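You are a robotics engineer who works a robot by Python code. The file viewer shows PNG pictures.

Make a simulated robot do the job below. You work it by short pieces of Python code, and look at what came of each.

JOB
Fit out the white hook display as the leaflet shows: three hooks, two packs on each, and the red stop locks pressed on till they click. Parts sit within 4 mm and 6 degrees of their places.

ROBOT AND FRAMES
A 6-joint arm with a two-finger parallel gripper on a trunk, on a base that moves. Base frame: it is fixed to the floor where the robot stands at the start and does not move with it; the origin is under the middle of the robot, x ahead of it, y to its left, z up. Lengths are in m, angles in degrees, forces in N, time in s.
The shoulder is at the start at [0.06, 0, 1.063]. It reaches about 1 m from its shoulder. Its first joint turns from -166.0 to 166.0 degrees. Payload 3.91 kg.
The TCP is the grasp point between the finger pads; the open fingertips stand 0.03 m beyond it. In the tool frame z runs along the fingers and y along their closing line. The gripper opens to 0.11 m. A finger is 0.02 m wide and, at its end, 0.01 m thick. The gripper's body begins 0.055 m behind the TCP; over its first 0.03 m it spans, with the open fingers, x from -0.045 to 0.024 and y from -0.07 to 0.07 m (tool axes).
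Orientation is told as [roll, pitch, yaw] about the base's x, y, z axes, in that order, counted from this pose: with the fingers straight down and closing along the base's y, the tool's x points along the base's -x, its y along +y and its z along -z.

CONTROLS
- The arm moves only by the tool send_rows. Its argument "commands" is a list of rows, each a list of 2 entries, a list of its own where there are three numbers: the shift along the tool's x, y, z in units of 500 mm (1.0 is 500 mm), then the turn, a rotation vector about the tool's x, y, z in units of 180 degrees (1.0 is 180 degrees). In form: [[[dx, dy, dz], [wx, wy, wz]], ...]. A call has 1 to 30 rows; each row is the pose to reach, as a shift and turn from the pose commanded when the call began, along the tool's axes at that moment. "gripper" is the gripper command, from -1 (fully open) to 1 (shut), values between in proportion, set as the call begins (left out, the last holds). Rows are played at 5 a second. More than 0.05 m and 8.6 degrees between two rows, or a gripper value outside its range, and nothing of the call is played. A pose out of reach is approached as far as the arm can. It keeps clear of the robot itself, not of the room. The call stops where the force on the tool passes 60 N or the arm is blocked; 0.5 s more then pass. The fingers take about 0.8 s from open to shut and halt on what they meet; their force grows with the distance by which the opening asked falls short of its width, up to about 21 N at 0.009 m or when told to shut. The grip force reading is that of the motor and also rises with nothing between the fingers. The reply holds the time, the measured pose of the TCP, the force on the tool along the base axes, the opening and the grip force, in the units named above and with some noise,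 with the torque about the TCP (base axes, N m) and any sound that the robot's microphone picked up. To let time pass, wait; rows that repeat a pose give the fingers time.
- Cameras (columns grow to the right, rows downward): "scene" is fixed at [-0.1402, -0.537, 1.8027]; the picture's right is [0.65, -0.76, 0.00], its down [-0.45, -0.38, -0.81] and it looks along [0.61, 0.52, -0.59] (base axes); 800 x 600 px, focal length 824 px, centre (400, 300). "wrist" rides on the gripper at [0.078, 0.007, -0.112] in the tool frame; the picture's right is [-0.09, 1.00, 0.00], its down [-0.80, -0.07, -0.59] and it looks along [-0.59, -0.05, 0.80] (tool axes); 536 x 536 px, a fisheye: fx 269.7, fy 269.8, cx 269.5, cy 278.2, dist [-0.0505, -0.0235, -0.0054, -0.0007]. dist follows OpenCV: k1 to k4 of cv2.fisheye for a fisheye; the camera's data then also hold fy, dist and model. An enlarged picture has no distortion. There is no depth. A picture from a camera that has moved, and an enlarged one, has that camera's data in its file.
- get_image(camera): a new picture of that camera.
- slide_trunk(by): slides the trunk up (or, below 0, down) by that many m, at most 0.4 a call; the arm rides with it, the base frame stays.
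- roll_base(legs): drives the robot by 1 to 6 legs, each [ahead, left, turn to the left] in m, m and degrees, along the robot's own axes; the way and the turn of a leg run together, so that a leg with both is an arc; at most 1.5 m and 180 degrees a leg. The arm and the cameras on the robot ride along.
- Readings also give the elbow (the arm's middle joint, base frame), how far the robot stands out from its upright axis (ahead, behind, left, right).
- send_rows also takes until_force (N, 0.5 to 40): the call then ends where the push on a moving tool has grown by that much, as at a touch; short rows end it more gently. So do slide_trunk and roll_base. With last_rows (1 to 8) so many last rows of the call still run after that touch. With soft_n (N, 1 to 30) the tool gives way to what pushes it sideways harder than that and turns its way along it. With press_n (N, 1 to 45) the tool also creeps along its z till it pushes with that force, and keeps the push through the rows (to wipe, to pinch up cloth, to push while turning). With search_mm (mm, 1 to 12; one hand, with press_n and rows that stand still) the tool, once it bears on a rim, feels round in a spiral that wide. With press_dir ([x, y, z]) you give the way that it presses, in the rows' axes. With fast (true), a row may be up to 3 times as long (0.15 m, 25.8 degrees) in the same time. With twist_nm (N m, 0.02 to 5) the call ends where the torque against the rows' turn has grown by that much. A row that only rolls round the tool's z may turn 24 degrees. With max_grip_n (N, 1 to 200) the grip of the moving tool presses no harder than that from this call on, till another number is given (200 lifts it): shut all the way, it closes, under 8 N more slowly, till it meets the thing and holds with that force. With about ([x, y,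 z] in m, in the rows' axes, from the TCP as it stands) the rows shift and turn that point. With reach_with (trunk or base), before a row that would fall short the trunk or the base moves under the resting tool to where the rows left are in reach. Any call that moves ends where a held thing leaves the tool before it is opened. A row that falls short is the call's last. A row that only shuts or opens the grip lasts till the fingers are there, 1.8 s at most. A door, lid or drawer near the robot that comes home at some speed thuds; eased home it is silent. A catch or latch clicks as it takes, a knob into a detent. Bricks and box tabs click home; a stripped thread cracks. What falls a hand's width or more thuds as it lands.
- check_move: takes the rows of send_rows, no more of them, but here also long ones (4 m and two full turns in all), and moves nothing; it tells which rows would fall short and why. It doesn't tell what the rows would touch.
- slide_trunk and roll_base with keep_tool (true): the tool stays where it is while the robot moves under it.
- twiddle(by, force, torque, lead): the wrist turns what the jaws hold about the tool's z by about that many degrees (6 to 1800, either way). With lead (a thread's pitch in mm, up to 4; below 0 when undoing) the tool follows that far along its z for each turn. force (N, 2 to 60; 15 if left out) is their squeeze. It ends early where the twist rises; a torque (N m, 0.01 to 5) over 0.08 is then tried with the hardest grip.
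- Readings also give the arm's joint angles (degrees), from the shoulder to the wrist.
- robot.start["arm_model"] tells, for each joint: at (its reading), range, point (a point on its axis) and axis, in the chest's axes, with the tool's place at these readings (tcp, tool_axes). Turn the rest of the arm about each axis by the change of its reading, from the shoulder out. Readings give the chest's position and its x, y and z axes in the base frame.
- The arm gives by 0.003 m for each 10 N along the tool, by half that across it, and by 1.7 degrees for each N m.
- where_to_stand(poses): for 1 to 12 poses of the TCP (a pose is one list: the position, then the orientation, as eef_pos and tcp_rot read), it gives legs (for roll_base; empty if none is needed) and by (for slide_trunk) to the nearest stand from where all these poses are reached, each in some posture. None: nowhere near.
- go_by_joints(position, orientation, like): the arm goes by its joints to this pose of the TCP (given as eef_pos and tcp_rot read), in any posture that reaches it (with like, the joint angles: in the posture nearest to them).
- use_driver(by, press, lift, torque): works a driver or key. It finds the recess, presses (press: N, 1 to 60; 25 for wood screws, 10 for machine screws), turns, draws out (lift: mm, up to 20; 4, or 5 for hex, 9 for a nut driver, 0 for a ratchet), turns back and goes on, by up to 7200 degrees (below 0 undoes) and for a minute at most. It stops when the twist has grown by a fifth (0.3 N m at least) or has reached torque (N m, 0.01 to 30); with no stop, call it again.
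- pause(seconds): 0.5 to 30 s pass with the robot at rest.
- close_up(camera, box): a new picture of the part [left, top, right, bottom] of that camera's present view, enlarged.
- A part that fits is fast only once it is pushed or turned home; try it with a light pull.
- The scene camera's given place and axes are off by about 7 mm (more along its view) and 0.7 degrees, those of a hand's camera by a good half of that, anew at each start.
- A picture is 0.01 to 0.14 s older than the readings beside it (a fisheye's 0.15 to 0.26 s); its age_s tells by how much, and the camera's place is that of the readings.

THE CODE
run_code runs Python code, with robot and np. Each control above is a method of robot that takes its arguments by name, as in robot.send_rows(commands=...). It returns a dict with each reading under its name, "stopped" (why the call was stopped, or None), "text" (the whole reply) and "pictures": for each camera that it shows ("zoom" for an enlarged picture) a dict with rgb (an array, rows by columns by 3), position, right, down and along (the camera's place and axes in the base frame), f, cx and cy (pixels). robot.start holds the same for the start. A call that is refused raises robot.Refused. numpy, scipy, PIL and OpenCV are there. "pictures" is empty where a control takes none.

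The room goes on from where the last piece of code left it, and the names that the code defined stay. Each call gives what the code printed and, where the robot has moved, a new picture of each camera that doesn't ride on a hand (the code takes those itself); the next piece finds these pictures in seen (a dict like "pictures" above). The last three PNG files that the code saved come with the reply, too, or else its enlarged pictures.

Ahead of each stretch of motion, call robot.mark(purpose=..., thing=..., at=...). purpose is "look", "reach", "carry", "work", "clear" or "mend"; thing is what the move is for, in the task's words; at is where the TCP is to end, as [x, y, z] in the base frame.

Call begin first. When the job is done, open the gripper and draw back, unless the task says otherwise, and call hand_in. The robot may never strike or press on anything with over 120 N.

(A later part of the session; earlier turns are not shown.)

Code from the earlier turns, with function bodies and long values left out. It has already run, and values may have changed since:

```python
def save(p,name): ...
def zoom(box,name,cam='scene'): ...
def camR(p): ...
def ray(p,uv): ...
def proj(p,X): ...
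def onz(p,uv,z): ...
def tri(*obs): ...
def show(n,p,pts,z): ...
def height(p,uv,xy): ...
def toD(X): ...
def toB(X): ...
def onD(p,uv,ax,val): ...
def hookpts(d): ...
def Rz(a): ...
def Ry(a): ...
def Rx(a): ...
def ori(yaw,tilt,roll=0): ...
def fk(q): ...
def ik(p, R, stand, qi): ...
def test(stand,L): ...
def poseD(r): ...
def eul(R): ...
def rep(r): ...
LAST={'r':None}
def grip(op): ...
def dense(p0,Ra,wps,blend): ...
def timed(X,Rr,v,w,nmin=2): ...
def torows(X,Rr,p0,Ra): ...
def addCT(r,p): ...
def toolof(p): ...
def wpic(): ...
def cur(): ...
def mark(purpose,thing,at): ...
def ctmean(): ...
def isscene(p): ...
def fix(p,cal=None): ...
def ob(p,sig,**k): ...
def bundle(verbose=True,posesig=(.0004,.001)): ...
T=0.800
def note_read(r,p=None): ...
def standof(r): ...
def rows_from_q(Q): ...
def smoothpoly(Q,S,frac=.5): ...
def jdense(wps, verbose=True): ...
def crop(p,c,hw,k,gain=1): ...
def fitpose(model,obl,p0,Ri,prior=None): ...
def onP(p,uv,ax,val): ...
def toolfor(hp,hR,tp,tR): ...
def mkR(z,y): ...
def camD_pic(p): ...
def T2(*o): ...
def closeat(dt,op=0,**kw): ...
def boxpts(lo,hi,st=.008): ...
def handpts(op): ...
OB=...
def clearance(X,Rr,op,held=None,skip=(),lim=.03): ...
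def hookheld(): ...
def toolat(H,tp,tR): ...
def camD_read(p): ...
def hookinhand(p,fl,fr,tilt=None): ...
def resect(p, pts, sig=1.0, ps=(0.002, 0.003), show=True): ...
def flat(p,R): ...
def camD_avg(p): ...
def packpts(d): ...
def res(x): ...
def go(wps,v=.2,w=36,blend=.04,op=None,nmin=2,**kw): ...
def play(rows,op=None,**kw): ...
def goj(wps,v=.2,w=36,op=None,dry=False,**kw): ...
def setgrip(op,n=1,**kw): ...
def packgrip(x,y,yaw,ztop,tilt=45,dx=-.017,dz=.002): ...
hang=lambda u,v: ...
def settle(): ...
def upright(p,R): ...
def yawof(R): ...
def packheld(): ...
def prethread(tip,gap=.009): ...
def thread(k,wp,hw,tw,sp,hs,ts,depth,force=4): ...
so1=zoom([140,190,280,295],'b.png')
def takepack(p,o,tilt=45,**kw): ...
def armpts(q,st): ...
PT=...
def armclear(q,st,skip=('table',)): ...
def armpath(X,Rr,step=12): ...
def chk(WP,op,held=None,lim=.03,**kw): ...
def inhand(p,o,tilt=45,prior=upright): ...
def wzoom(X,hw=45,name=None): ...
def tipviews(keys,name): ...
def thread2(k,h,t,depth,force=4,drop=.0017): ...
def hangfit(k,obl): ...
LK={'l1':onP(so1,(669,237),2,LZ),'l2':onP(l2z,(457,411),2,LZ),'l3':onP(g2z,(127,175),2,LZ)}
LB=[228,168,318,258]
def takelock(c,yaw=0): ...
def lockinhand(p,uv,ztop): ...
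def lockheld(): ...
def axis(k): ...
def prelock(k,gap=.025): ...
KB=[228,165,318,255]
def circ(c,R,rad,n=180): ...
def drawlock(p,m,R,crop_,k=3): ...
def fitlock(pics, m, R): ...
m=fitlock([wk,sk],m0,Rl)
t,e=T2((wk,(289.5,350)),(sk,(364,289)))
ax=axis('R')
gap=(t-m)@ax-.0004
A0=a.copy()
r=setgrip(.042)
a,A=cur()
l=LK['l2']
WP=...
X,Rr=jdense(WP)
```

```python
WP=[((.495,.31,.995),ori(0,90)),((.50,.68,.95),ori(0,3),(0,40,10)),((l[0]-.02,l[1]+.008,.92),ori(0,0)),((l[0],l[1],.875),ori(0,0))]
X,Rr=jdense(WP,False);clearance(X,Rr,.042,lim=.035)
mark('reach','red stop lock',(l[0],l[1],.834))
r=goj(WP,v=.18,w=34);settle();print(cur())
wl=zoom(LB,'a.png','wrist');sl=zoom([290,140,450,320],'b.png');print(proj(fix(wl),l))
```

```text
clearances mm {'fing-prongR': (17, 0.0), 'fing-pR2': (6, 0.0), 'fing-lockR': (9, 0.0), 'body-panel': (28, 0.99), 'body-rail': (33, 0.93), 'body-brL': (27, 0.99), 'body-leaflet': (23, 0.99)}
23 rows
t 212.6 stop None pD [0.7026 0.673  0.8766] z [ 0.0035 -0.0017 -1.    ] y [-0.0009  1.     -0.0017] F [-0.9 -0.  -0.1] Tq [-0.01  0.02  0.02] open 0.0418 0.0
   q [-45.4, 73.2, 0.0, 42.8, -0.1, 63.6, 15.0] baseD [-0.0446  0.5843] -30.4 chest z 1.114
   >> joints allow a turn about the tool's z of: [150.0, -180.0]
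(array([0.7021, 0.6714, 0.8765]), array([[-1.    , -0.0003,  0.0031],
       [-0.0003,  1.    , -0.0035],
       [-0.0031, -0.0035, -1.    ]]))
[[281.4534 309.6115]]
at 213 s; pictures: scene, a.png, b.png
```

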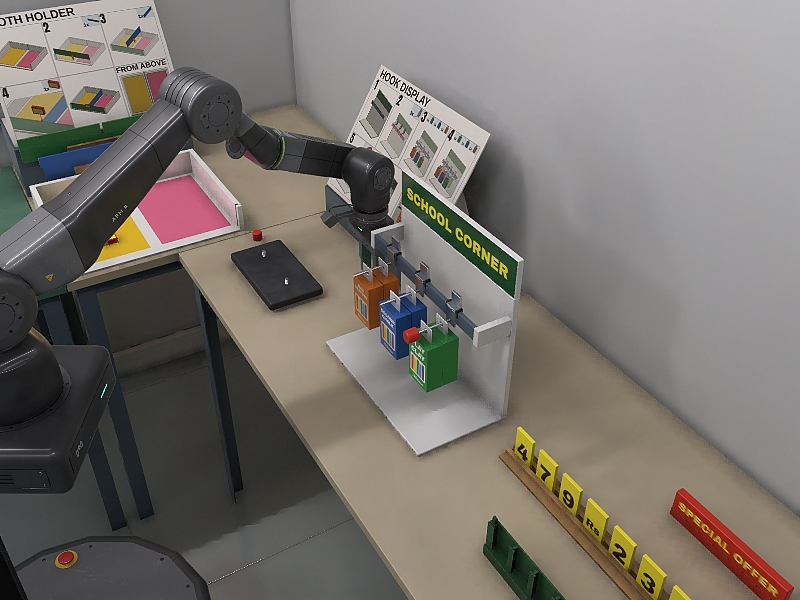

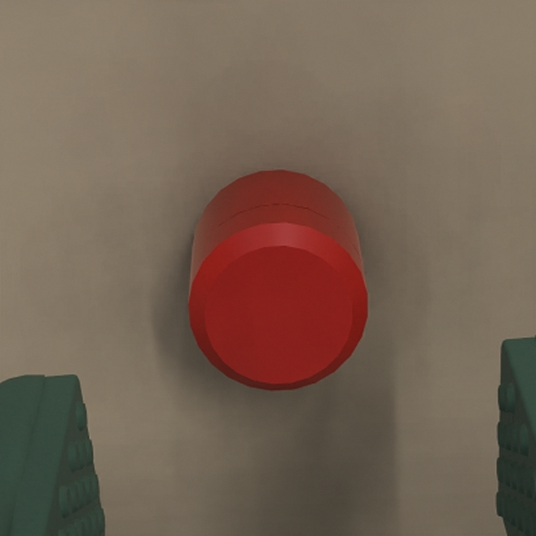

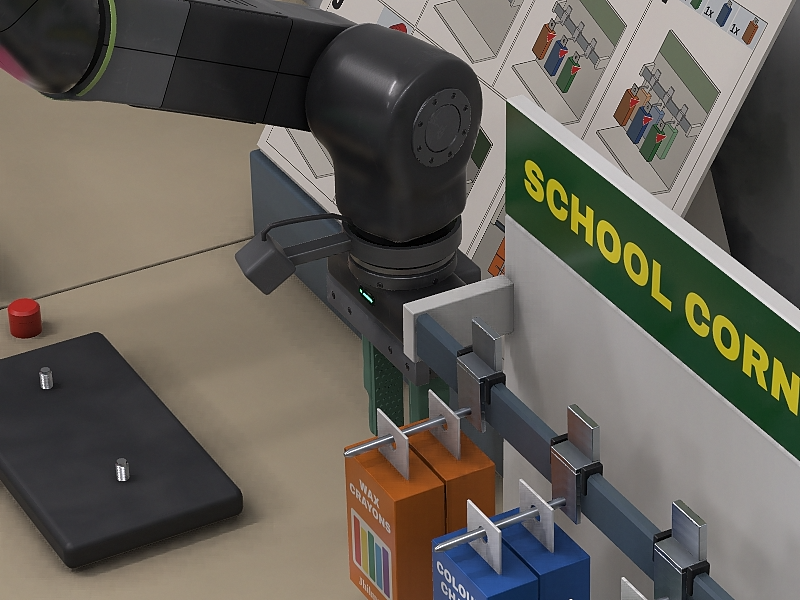

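```python
c=onP(wl,(279,315),2,.8188);print(c)
def takelock(c,yaw=0):
    go([((c[0],c[1],c[2]+.03),ori(yaw,0),.01),((c[0],c[1],c[2]+.0145),ori(yaw,0))],v=.07)
    setgrip(0);settle();print(cur())
takelock(c)
wl2_=zoom([228,185,318,275],'a.png','wrist')
```

```text
[0.7004 0.6702 0.8188]
5 rows
t 214.3 stop None pD [0.6997 0.6715 0.8338] z [ 0.0035 -0.0017 -1.    ] y [-0.0009  1.     -0.0017] F [0.1 0.4 0.5] Tq [-0.01 -0.03 -0.03] open 0.0418 0.1
   q [-45.4, 76.9, 0.0, 42.6, -0.1, 60.2, 15.0] baseD [-0.0446  0.5843] -30.4 chest z 1.114
   >> joints allow a turn about the tool's z of: [150.0, -180.0]
1 rows
t 215.2 stop None pD [0.6991 0.6715 0.8335] z [ 0.0017 -0.0017 -1.    ] y [-0.0009  1.     -0.0017] F [-0.2 -0.1  1. ] Tq [0.02 0.03 0.  ] open 0.0202 20.8
   q [-45.4, 76.9, 0.0, 42.5, -0.2, 60.4, 15.0] baseD [-0.0446  0.5843] -30.4 chest z 1.114
   >> mean force: [0.03, 0.03, 0.0]
   >> joints allow a turn about the tool's z of: [150.0, -180.0]
(array([0.6991, 0.6707, 0.8329]), array([[-1.    , -0.0007,  0.0008],
       [-0.0007,  1.    , -0.0035],
       [-0.0008, -0.0035, -1.    ]]))
at 216 s; pictures: scene, a.png
```

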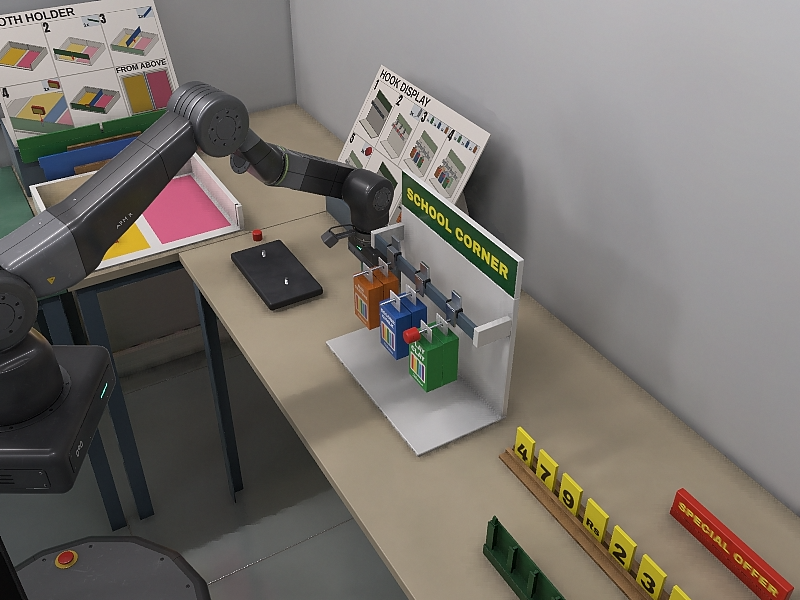

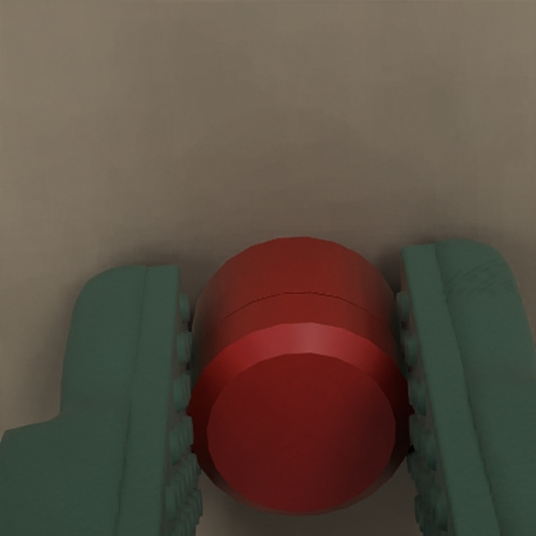

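```python
HT=lockinhand(wl2_,(301,433),.8190)
a,A=cur();tg=prelock('M')
WP=[(a+[-.01,.005,.07],A),((.49,.68,.94),ori(0,3)),(tg[0]+[-.035,0,0],tg[1],(-14,-88,0)),tg]
X,Rr=jdense(WP);clearance(X,Rr,.022,lockheld(),lim=.04);goj(WP,dry=True,v=.17,w=34)
mark('carry','red stop lock',tg[0])
r=goj(WP,v=.17,w=34);settle();print(cur())
wk=zoom(KB,'a.png','wrist');sk=zoom([335,268,435,343],'b.png');print(proj(fix(wk),PT['tipM']),proj(fix(sk),PT['tipM']))
```

```text
mouth in tool [-0.0011 -0.0001  0.0332] [0.0008 0.     1.    ]
[[-45.  77.   0.  42.  -0.  60.  15.]
 [-46.  73.   0.  45.  -0.  62.  15.]
 [-46.  69.   0.  49.  -0.  64.  16.]
 [-49.  57.   0.  71.  -1.  51.  20.]
 [-48.  47.   0.  90.  -2.  39.  24.]
 [-34.  43.   0. 120. -10. -30.  11.]
 [-13.  66.   0. 121. -18. -99.  -2.]
 [-13.  66.   0. 119. -17. -97.  -1.]
 [-14.  65.   0. 116. -16. -94.  -0.]]
clearances mm {'fing-table': (3, 0.0), 'fing-prongM': (27, 0.99), 'body-panel': (29, 0.0), 'body-rail': (34, 0.2), 'body-brL': (31, 0.13), 'body-leaflet': (24, 0.0), 'held-table': (0, 0.0), 'held-prongM': (22, 0.99), 'held-pM2': (38, 0.99)}
24 every row is in reach
24 rows
t 221.0 stop None pD [0.513  0.4019 0.9869] z [ 0.9991 -0.0045  0.0429] y [0.0042 1.     0.0076] F [-0.2 -0.4 -0.4] Tq [-0.05  0.06  0.  ] open 0.0202 21.0
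   q [-14.5, 65.4, 0.0, 115.8, -15.7, -93.5, 0.1] baseD [-0.0446  0.5843] -30.4 chest z 1.114
   >> joints allow a turn about the tool's z of: [170.0, -170.0]
(array([0.513 , 0.4018, 0.9868]), array([[ 0.0387,  0.0025,  0.9992],
       [ 0.0077,  1.    , -0.0028],
       [-0.9992,  0.0078,  0.0386]]))
[[299.7001 363.0118]] [[365.8284 295.2338]]
at 221 s; pictures: scene, a.png, b.png
```

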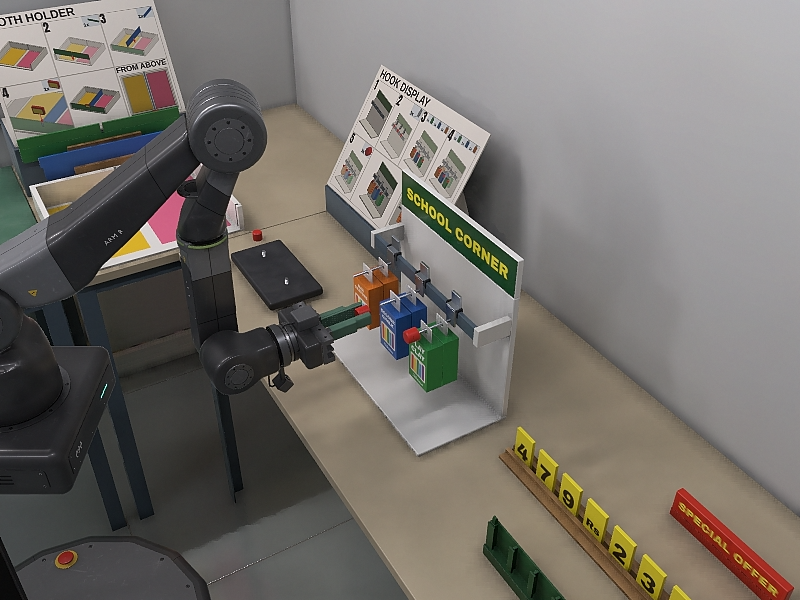

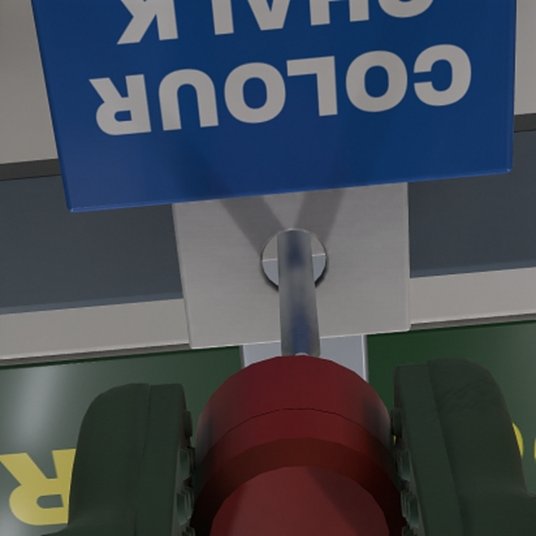

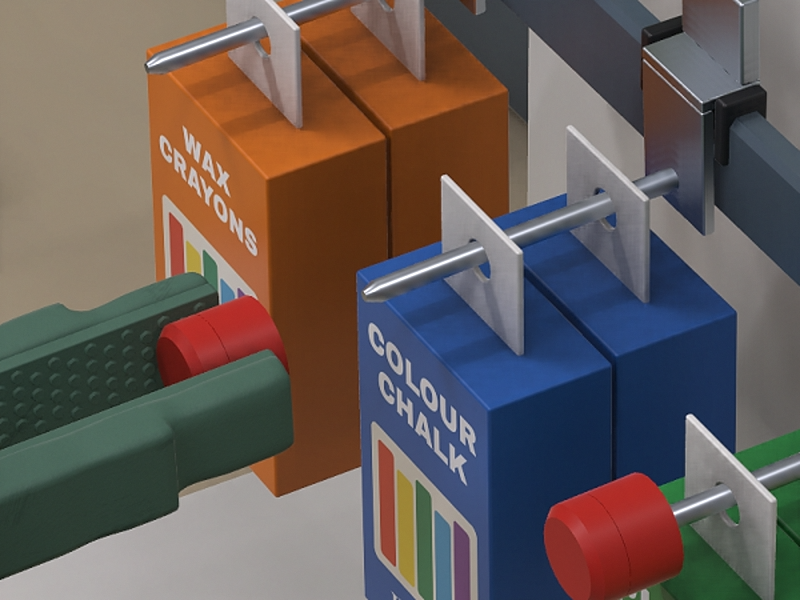

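```python
a,A=cur();m0=a+A@HT[0];Rl=A@HT[1];m=fitlock([wk,sk],m0,Rl);t,e=T2((wk,(302,362)),(sk,(366,295)));print(m0,m,t,e)
ax=axis('M');print('offset across',(t-m)-ax*((t-m)@ax))
save(np.hstack([drawlock(wk,m,Rl,(180,316,420,536)),drawlock(sk,m,Rl,(110,230,350,450))]),'a.png')
```

```text
lock fit pts [26, 56] med 0.26
[0.5461 0.4015 0.9891] [0.546  0.4017 0.9888] [0.5716 0.4031 0.9918] [0.06, 0.06]
offset across [-0.0001  0.0013  0.0019]
at 221 s; pictures: a.png
```

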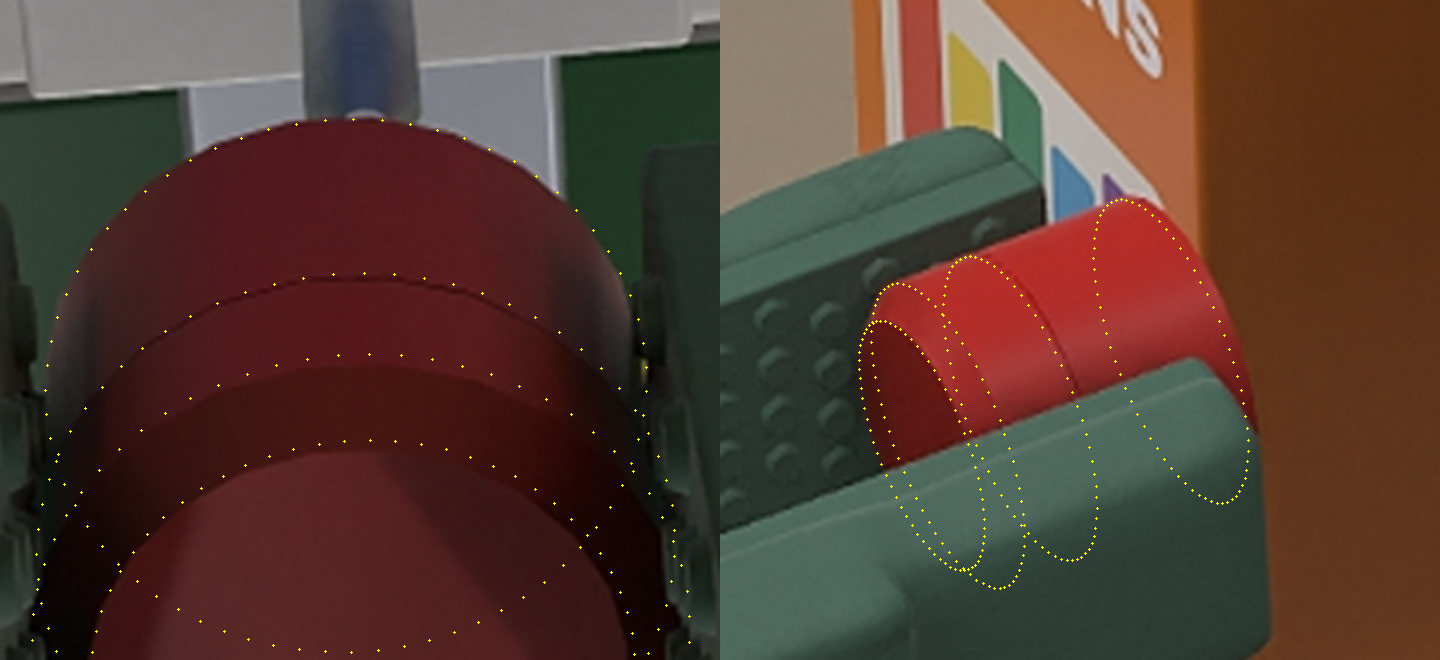

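```python
def presslock(t,m,ax):
    a,A=cur();d=t-m;base=a+d-ax*.0004
    mark('work','red stop lock',base+ax*.012)
    r=go([(base-ax*.008,A),(base+ax*.0145,A)],v=.02,blend=.004,until_force=6);heard='heard' in r['text'];r=settle();rep(r)
    print('depth',(cur()[0]-base)@ax);return heard,base
heard,base=presslock(t,m,ax)
sk2=zoom([335,268,435,343],'b.png')
```

```text
13 rows
t 224.7 stop stopped in row 13: the force on the tool changed by as much as was asked; the commanded pose now lies on the row's line, as far along as the tool got pD [0.5483 0.4033 0.9905] z [ 0.9992 -0.0045  0.0395] y [0.0042 1.     0.0072] F [-1.2 -1.1  0.3] Tq [-0.01  0.01 -0.02] open 0.0202 21.0
   q [-16.5, 64.5, 0.0, 110.6, -13.7, -87.6, 1.6] baseD [-0.0446  0.5843] -30.4 chest z 1.114
   >> joints allow a turn about the tool's z of: [170.0, -170.0]
   >> heard: snap
   >> stopped in row 13: the force on the tool changed by as much as was asked; the commanded pose now lies on the row's line, as far along as the tool got
t 225.2 stop None pD [0.5483 0.4034 0.9905] z [ 0.9992 -0.0045  0.0395] y [0.0042 1.     0.0073] F [-1.6 -0.6 -1. ] Tq [ 0.02 -0.03 -0.05] open 0.0202 21.0
   q [-16.5, 64.5, 0.0, 110.7, -13.7, -87.6, 1.6] baseD [-0.0445  0.5844] -30.4 chest z 1.114
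   >> mean force: [-1.56, -0.09, -0.58]
depth 0.009766543785167423
at 225 s; pictures: scene, b.png
```

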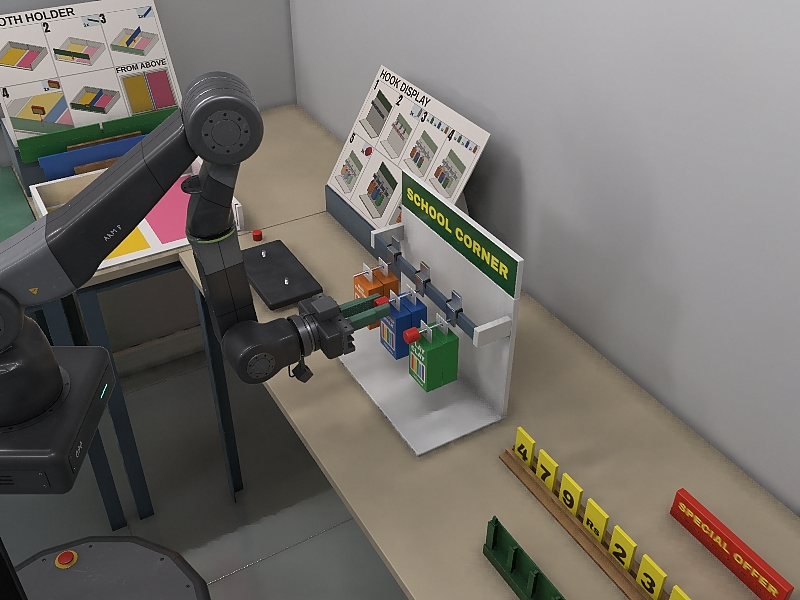

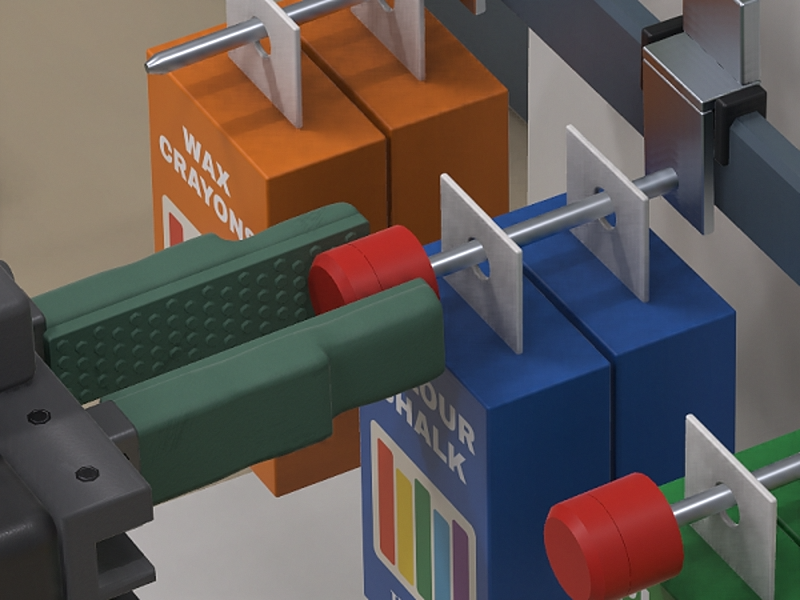

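```python
def pull(ax,base):
    a,A=cur();r=go([(a-ax*.004,A)],v=.005,until_force=4.5);ok=r['stopped'] is not None and 'force' in r['stopped'];r=settle();rep(r);print('depth',(cur()[0]-base)@ax,'held',ok);return ok
ok=pull(ax,base)
sk3=zoom([335,268,435,343],'b.png')
```

```text
7 rows
t 226.8 stop stopped in row 5: the force on the tool changed by as much as was asked; the commanded pose now lies on the row's line, as far along as the tool got pD [0.5482 0.4031 0.9908] z [ 0.9993 -0.0045  0.0378] y [0.0042 1.     0.0067] F [ 0.3  0.6 -0.4] Tq [0.01 0.04 0.05] open 0.0202 21.0
   q [-16.3, 64.4, 0.0, 110.7, -14.0, -87.5, 1.5] baseD [-0.0445  0.5844] -30.4 chest z 1.114
   >> joints allow a turn about the tool's z of: [170.0, -170.0]
   >> stopped in row 5: the force on the tool changed by as much as was asked; the commanded pose now lies on the row's line, as far along as the tool got
t 227.3 stop None pD [0.5482 0.403  0.9908] z [ 0.9993 -0.0045  0.0378] y [0.0042 1.     0.0066] F [ 0.5  0.9 -0.6] Tq [0.01 0.04 0.01] open 0.0202 20.5
   q [-16.3, 64.4, 0.0, 110.7, -14.0, -87.5, 1.5] baseD [-0.0446  0.5844] -30.4 chest z 1.114
   >> mean force: [1.01, -0.27, -0.15]
depth 0.010131051155669108 held True
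at 227 s; pictures: scene, b.png
```

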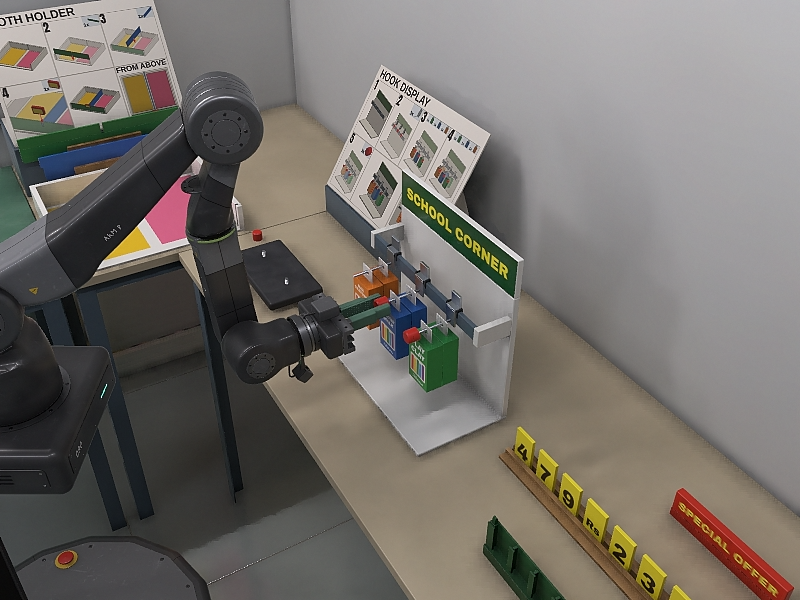

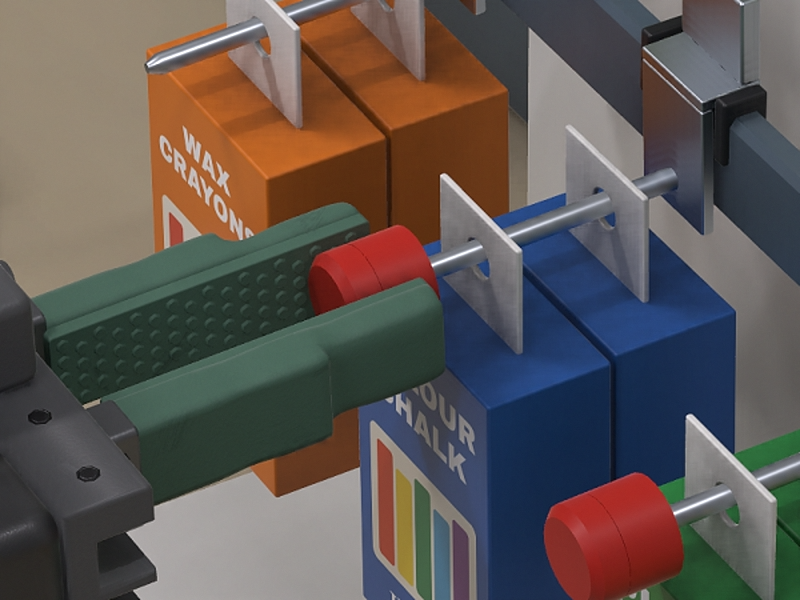

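```python
mark('clear','red stop lock',cur()[0])
r=setgrip(.038);settle()
pb=onP(so1,(594,222),2,T+.005);print('post',pb,onP(so1,(582,90),1,pb[1]))
OB['tray']=((.37,1.213,.835),(.20,.17,.035),0);OB['lockM']=((.573,.403,.992),(.01,.011,.011),0)
a,A=cur();l=LK['l1']
WP=[((.495,.405,.995),ori(0,90)),((.53,.85,.96),ori(0,4),(0,50,30)),((l[0],l[1],.93),ori(0,0)),((l[0],l[1],.875),ori(0,0))]
X,Rr=jdense(WP);clearance(X,Rr,.038,lim=.04)
mark('reach','red stop lock',(l[0],l[1],.833))
r=goj(WP,v=.18,w=34);settle();print(cur())
wl=zoom(LB,'a.png','wrist');sl=zoom([190,150,320,260],'b.png');print(proj(fix(wl),l))
```

```text
1 rows
t 228.1 stop None pD [0.5479 0.4028 0.99  ] z [0.999  0.0008 0.0453] y [-0.0009  1.      0.0021] F [0.4 0.8 0.8] Tq [-0.03 -0.01 -0.02] open 0.0373 0.1
   q [-16.3, 64.7, 0.0, 110.6, -14.0, -88.1, 1.2] baseD [-0.0446  0.5843] -30.4 chest z 1.114
   >> mean force: [0.47, 0.2, -0.23]
   >> joints allow a turn about the tool's z of: [170.0, -170.0]
post [0.5633 1.0375 0.805 ] [0.5652 1.0375 0.8658]
[[-16.  65.   0. 111. -14. -88.   1.]
 [-15.  64.   0. 115. -15. -90.   0.]
 [-16.  63.   0. 119. -16. -93.  -1.]
 [-45.  42.   0. 114. -10. -20.  19.]
 [-65.  53.   0.  72.  -3.  52.  39.]
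 [-71.  62.   0.  56.  -2.  61.  41.]
 [-73.  71.   0.  40.  -0.  71.  43.]
 [-73.  73.   0.  38.  -0.  69.  43.]
 [-73.  76.   0.  37.  -0.  67.  43.]]
clearances mm {'fing-prongL': (32, 0.31), 'fing-prongM': (16, 0.0), 'fing-tray': (16, 0.99), 'fing-plate': (28, 0.99), 'fing-pM1': (36, 0.0), 'fing-pL2': (39, 0.0), 'fing-pM2': (6, 0.0), 'fing-pR2': (38, 0.0), 'fing-lockM': (8, 0.0)}
24 rows
t 234.2 stop None pD [0.578  0.9922 0.8794] z [-0.0052  0.0052 -1.    ] y [0.0026 1.     0.0052] F [0.2 0.2 0. ] Tq [ 0.02 -0.02  0.03] open 0.0373 0.1
   q [-73.0, 75.3, 0.0, 37.6, 0.5, 67.0, 42.5] baseD [-0.0446  0.5843] -30.4 chest z 1.1137
   >> joints allow a turn about the tool's z of: [130.0, -210.0]
(array([0.5777, 0.9915, 0.8787]), array([[-1.    ,  0.0029, -0.0066],
       [ 0.0029,  1.    ,  0.0036],
       [ 0.0066,  0.0036, -1.    ]]))
[[282.9816 325.8251]]
at 235 s; pictures: scene, a.png, b.png
```

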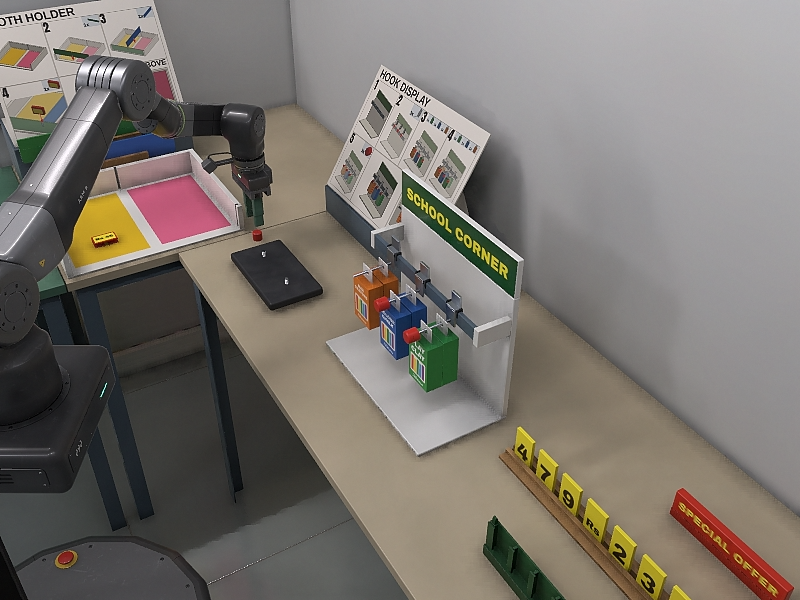

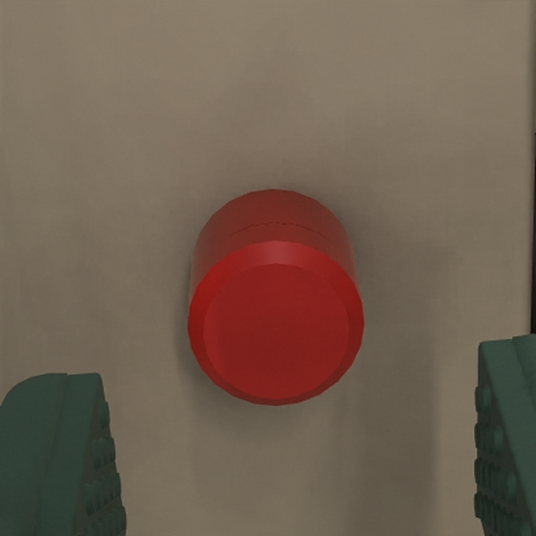

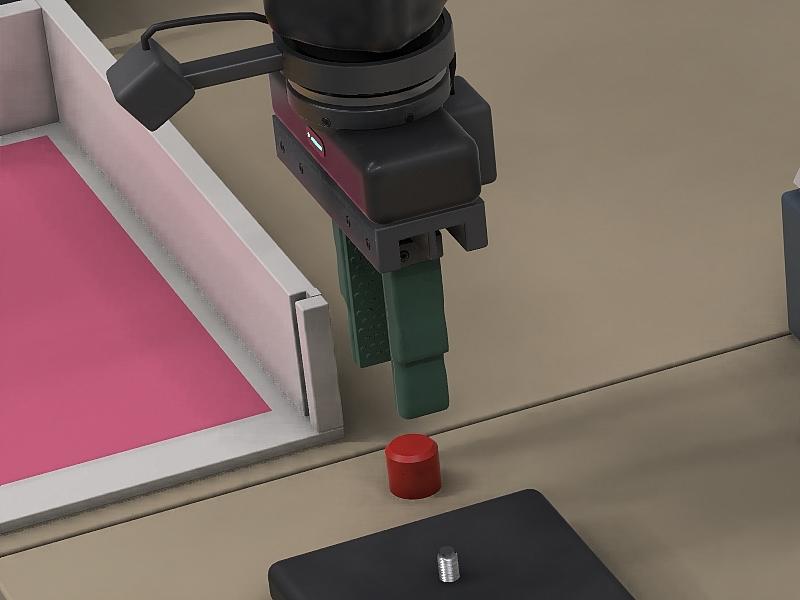

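```python
print(T2((wl,(276,331)),(sl,(412,445))))
c=onP(wl,(276,331),2,.8183);print(c)
takelock(c)
wl2_=zoom([228,185,318,275],'a.png','wrist')
```

```text
(array([0.5782, 0.9901, 0.8185]), [0.35, 0.35])
[0.5787 0.9901 0.8183]
6 rows
t 236.2 stop None pD [0.5775 0.9918 0.8337] z [ 0.0018 -0.0017 -1.    ] y [-0.0061  1.     -0.0017] F [-0.6  0.1  0.7] Tq [-0.01  0.04  0.01] open 0.0373 0.1
   q [-73.0, 79.4, 0.0, 36.6, 0.0, 63.9, 42.3] baseD [-0.0446  0.5843] -30.4 chest z 1.1137
   >> joints allow a turn about the tool's z of: [130.0, -210.0]
1 rows
t 237.0 stop None pD [0.5779 0.9916 0.8337] z [ 0.     -0.0035 -1.    ] y [-0.0061  1.     -0.0035] F [ 0.1 -0.2  0.6] Tq [ 0.02 -0.    0.04] open 0.0208 21.8
   q [-73.0, 79.5, 0.0, 36.4, 0.0, 64.0, 42.3] baseD [-0.0446  0.5843] -30.4 chest z 1.1137
   >> mean force: [-0.04, 0.14, 0.12]
   >> joints allow a turn about the tool's z of: [130.0, -210.0]
(array([0.5784, 0.9912, 0.833 ]), array([[-1.    , -0.0059, -0.0005],
       [-0.0059,  1.    , -0.0032],
       [ 0.0006, -0.0032, -1.    ]]))
at 238 s; pictures: scene, a.png
```

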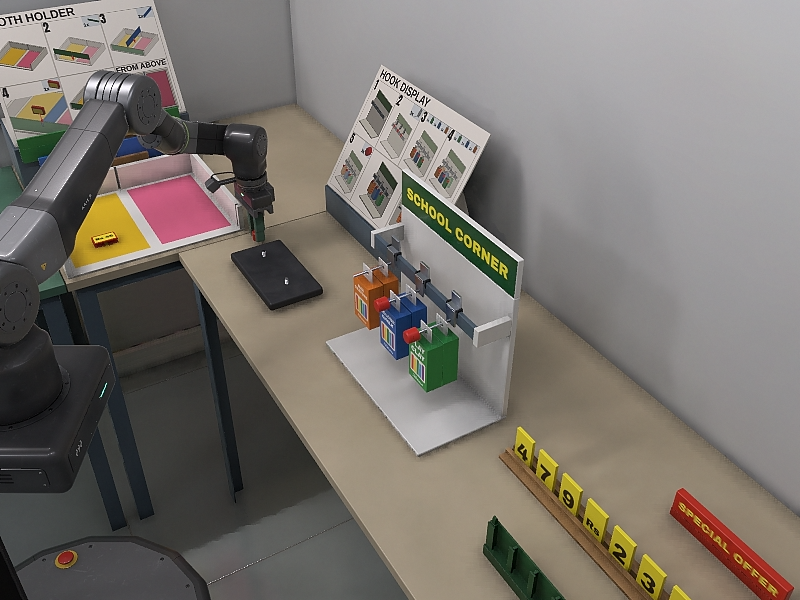

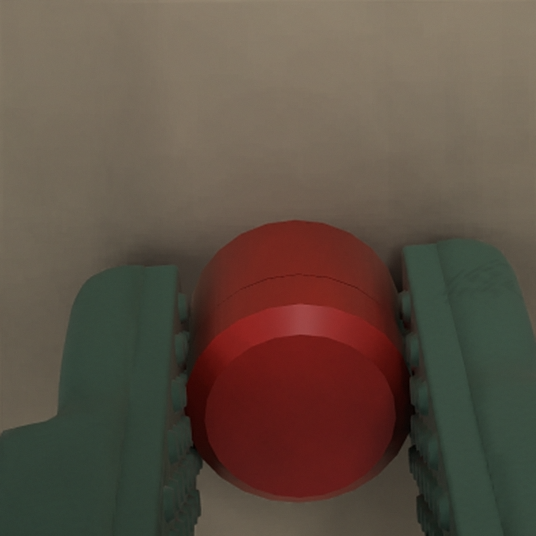

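```python
HT=lockinhand(wl2_,(300,416),.8188)
a,A=cur();tg=prelock('L',.027)
WP=[(a+[0,0,.10],A),(tg[0]+[-.035,0,0],tg[1],(3,-92,0)),tg]
X,Rr=jdense(WP);clearance(X,Rr,.022,lockheld(),lim=.04);goj(WP,dry=True,v=.18,w=34)
mark('carry','red stop lock',tg[0])
r=goj(WP,v=.18,w=34);settle();print(cur())
wk=zoom(KB,'a.png','wrist');sk=zoom([307,238,407,313],'b.png');print(proj(fix(wk),PT['tipL']),proj(fix(sk),PT['tipL']))
```

```text
mouth in tool [ 0.0007 -0.0001  0.0335] [-0.0006  0.      1.    ]
[[ -73.   80.    0.   36.    0.   64.   42.]
 [ -73.   75.    0.   37.    0.   68.   42.]
 [ -72.   70.    0.   41.    0.   71.   42.]
 [ -57.   46.    0.  105.    1.  -16.   21.]
 [ -33.   68.    0.  122.    1. -102.    0.]
 [ -32.   66.    0.  121.    1.  -99.    0.]
 [ -32.   65.    0.  118.    1.  -96.    0.]]
clearances mm {'fing-table': (3, 0.0), 'fing-prongL': (29, 0.99), 'fing-tray': (24, 0.0), 'fing-plate': (23, 0.02), 'body-tray': (18, 0.0), 'held-table': (0, 0.0), 'held-prongL': (24, 0.99), 'held-plate': (40, 0.09), 'held-pL2': (40, 0.99)}
22 every row is in reach
22 rows
t 243.2 stop None pD [0.5096 0.4967 0.9883] z [0.9989 0.006  0.0469] y [-0.0062  1.      0.0042] F [-0.1  0.5  0.2] Tq [-0.03 -0.    0.01] open 0.0208 20.8
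   q [-31.9, 66.2, 0.0, 118.0, 1.2, -96.9, 0.3] baseD [-0.0446  0.5843] -30.4 chest z 1.1148
   >> joints allow a turn about the tool's z of: [170.0, -170.0]
(array([0.509 , 0.4968, 0.9875]), array([[ 0.0455, -0.0052,  0.999 ],
       [ 0.0052,  1.    ,  0.005 ],
       [-0.999 ,  0.0049,  0.0455]]))
[[294.1609 340.2098]] [[374.5442 308.3305]]
at 244 s; pictures: scene, a.png, b.png
```

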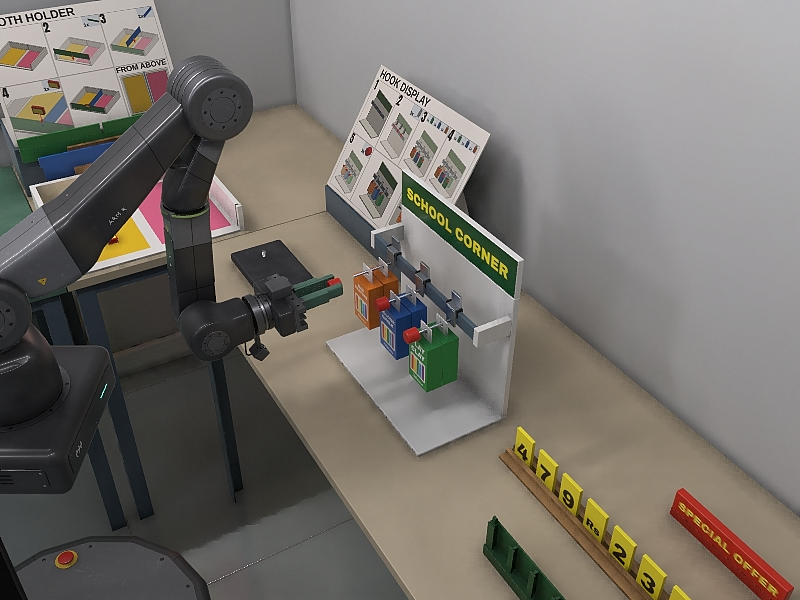

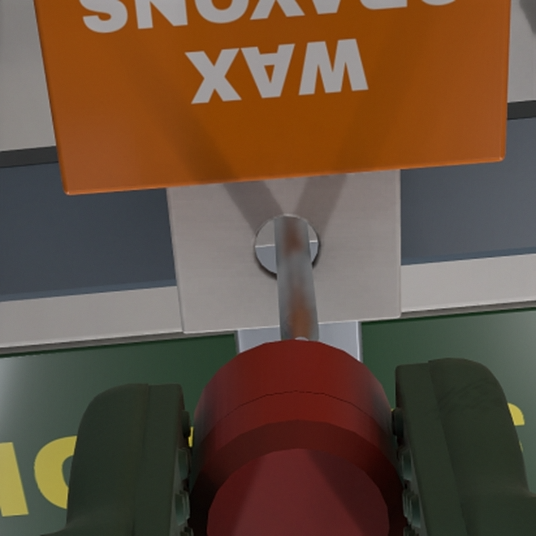

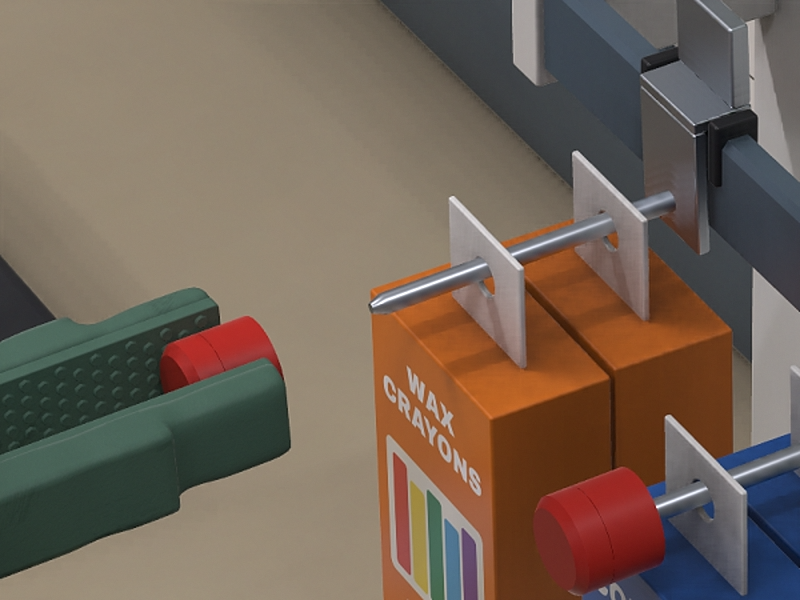

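```python
a,A=cur();m0=a+A@HT[0];Rl=A@HT[1];m=fitlock([wk,sk],m0,Rl);t,e=T2((wk,(300.5,347)),(sk,(372,308)));print(m0,m,t,e)
ax=axis('L');print('offset across',(t-m)-ax*((t-m)@ax))
save(np.hstack([drawlock(wk,m,Rl,(180,316,420,536)),drawlock(sk,m,Rl,(110,230,350,450))]),'a.png')
```

```text
lock fit pts [40, 72] med 0.97
[0.5424 0.4968 0.9883] [0.5426 0.4965 0.9881] [0.5709 0.4983 0.9923] [0.38, 0.38]
offset across [-0.0001  0.0017  0.0031]
at 244 s; pictures: a.png
```

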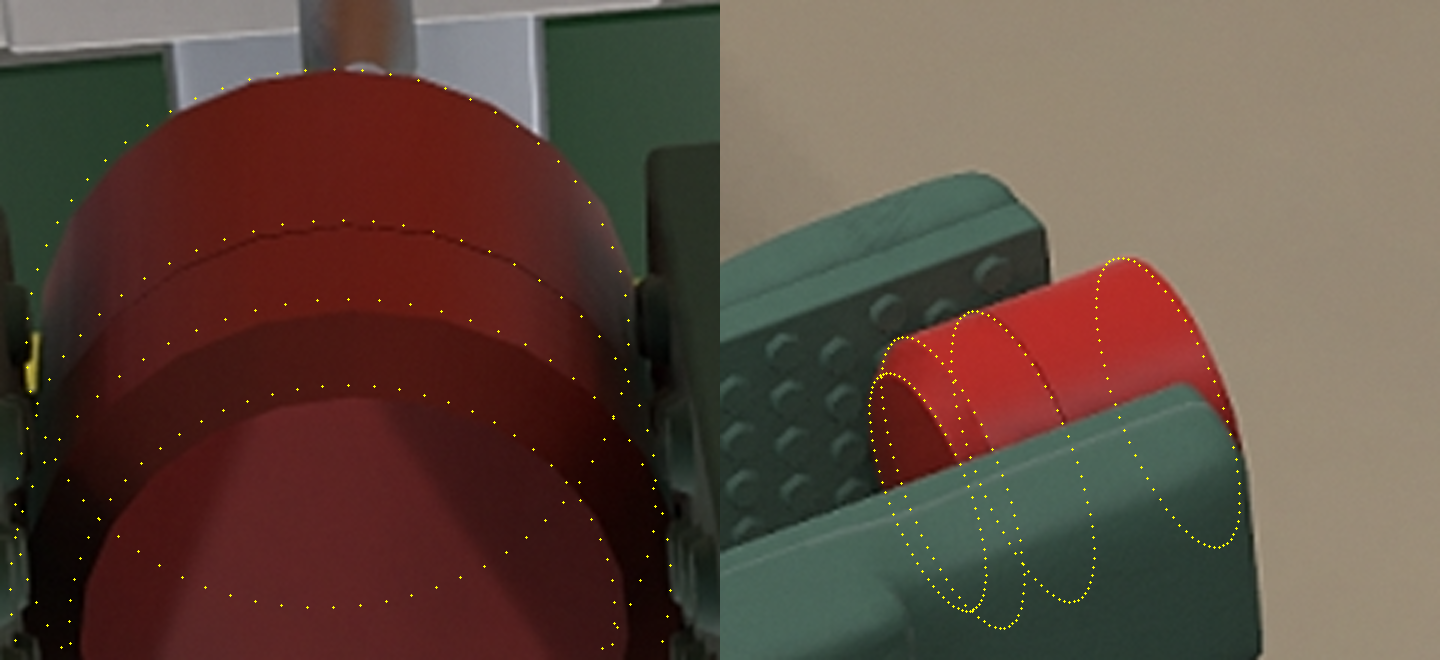

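```python
heard,base=presslock(t,m+[0,.0003,.0001],ax)
if heard: ok=pull(ax,base)
sk2=zoom([307,238,407,313],'b.png')
```

```text
13 rows
t 246.5 stop None pD [0.5489 0.4983 0.9932] z [0.9991 0.0078 0.0417] y [-0.0079  1.      0.004 ] F [-5.4  0.8 -0.9] Tq [0.03 0.01 0.02] open 0.0208 21.0
   q [-31.9, 64.2, 0.0, 112.3, 1.2, -89.0, 0.2] baseD [-0.0446  0.5844] -30.4 chest z 1.1148
   >> joints allow a turn about the tool's z of: [170.0, -170.0]
   >> heard: snap
t 247.0 stop None pD [0.5489 0.4983 0.9933] z [0.9991 0.0043 0.0417] y [-0.0044  1.      0.0039] F [-3.8 -0.1 -0.5] Tq [-0.03  0.01  0.03] open 0.0208 21.4
   q [-31.9, 64.2, 0.0, 112.3, 1.2, -88.9, 0.2] baseD [-0.0446  0.5844] -30.4 chest z 1.1161
   >> mean force: [-4.32, 2.13, -0.36]
depth 0.012007252247343643
7 rows
t 248.7 stop None pD [0.5487 0.4985 0.9933] z [0.9991 0.0025 0.0417] y [-0.0027  1.      0.0043] F [ 3.4  0.5 -0.4] Tq [ 0.02  0.01 -0.02] open 0.0208 20.9
   q [-32.0, 64.1, 0.0, 112.5, 1.5, -89.1, 0.2] baseD [-0.0445  0.5844] -30.4 chest z 1.1142
   >> joints allow a turn about the tool's z of: [170.0, -170.0]
t 249.2 stop None pD [0.5487 0.4984 0.9934] z [0.9992 0.0043 0.0399] y [-0.0044  1.      0.0041] F [4.  0.6 0.7] Tq [ 0.02  0.06 -0.02] open 0.0208 21.8
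   q [-32.0, 64.1, 0.0, 112.5, 1.4, -89.1, 0.2] baseD [-0.0445  0.5844] -30.4 chest z 1.1142
   >> mean force: [3.53, -0.85, 0.13]
depth 0.01207219420611574 held False
at 249 s; pictures: scene, b.png
```

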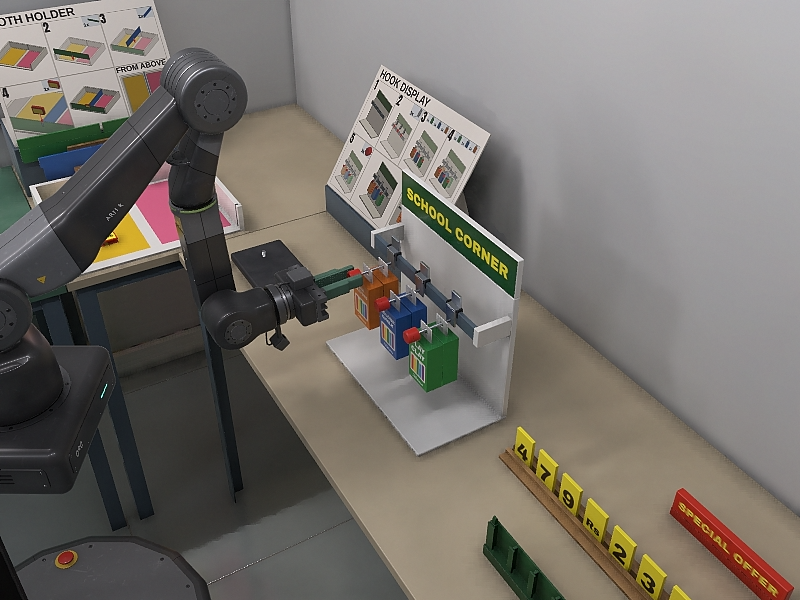

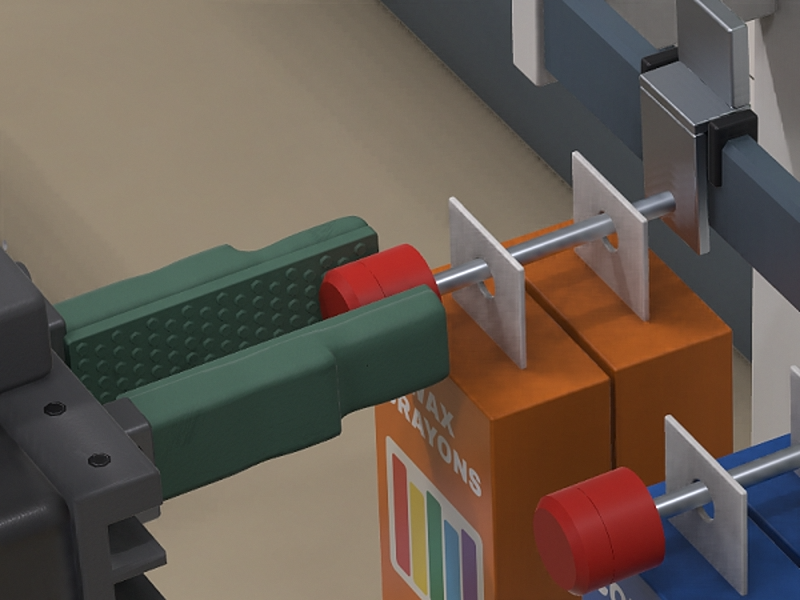

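```python
mark('clear','red stop lock',(.44,.49,1.03))
r=setgrip(.05)
r=go([((.50,.498,1.0),ori(0,88),.03),((.44,.49,1.03),ori(-4,72))],v=.14);settle()
r=robot.pause(seconds=1.5);LAST['r']=r;note_read(r)
fa=zoom([335,230,515,400],'a.png');fw=zoom([60,60,380,380],'b.png','wrist');fc=zoom([340,232,460,337],'c.png')
```

```text
1 rows
t 250.2 stop None pD [0.548  0.4987 0.9923] z [0.9992 0.0025 0.0399] y [-0.0027  1.      0.0042] F [ 0.5 -0.5 -0.3] Tq [0.   0.02 0.02] open 0.0497 0.1
   q [-32.0, 64.1, 0.0, 112.7, 1.4, -89.1, 0.2] baseD [-0.0447  0.5844] -30.4 chest z 1.1142
   >> mean force: [1.7, -0.94, -0.03]
   >> joints allow a turn about the tool's z of: [170.0, -170.0]
7 rows
t 252.1 stop None pD [0.4394 0.4898 1.0286] z [ 0.951  -0.064  -0.3024] y [0.0671 0.9977 0.    ] F [-0.2 -0.2 -0.3] Tq [0.01 0.01 0.  ] open 0.0497 0.0
   q [-33.9, 44.9, 0.0, 131.3, 7.5, -68.6, -0.5] baseD [-0.0446  0.5843] -30.4 chest z 1.1131
   >> joints allow a turn about the tool's z of: [170.0, -170.0]
at 254 s; pictures: scene, a.png, b.png, c.png
```

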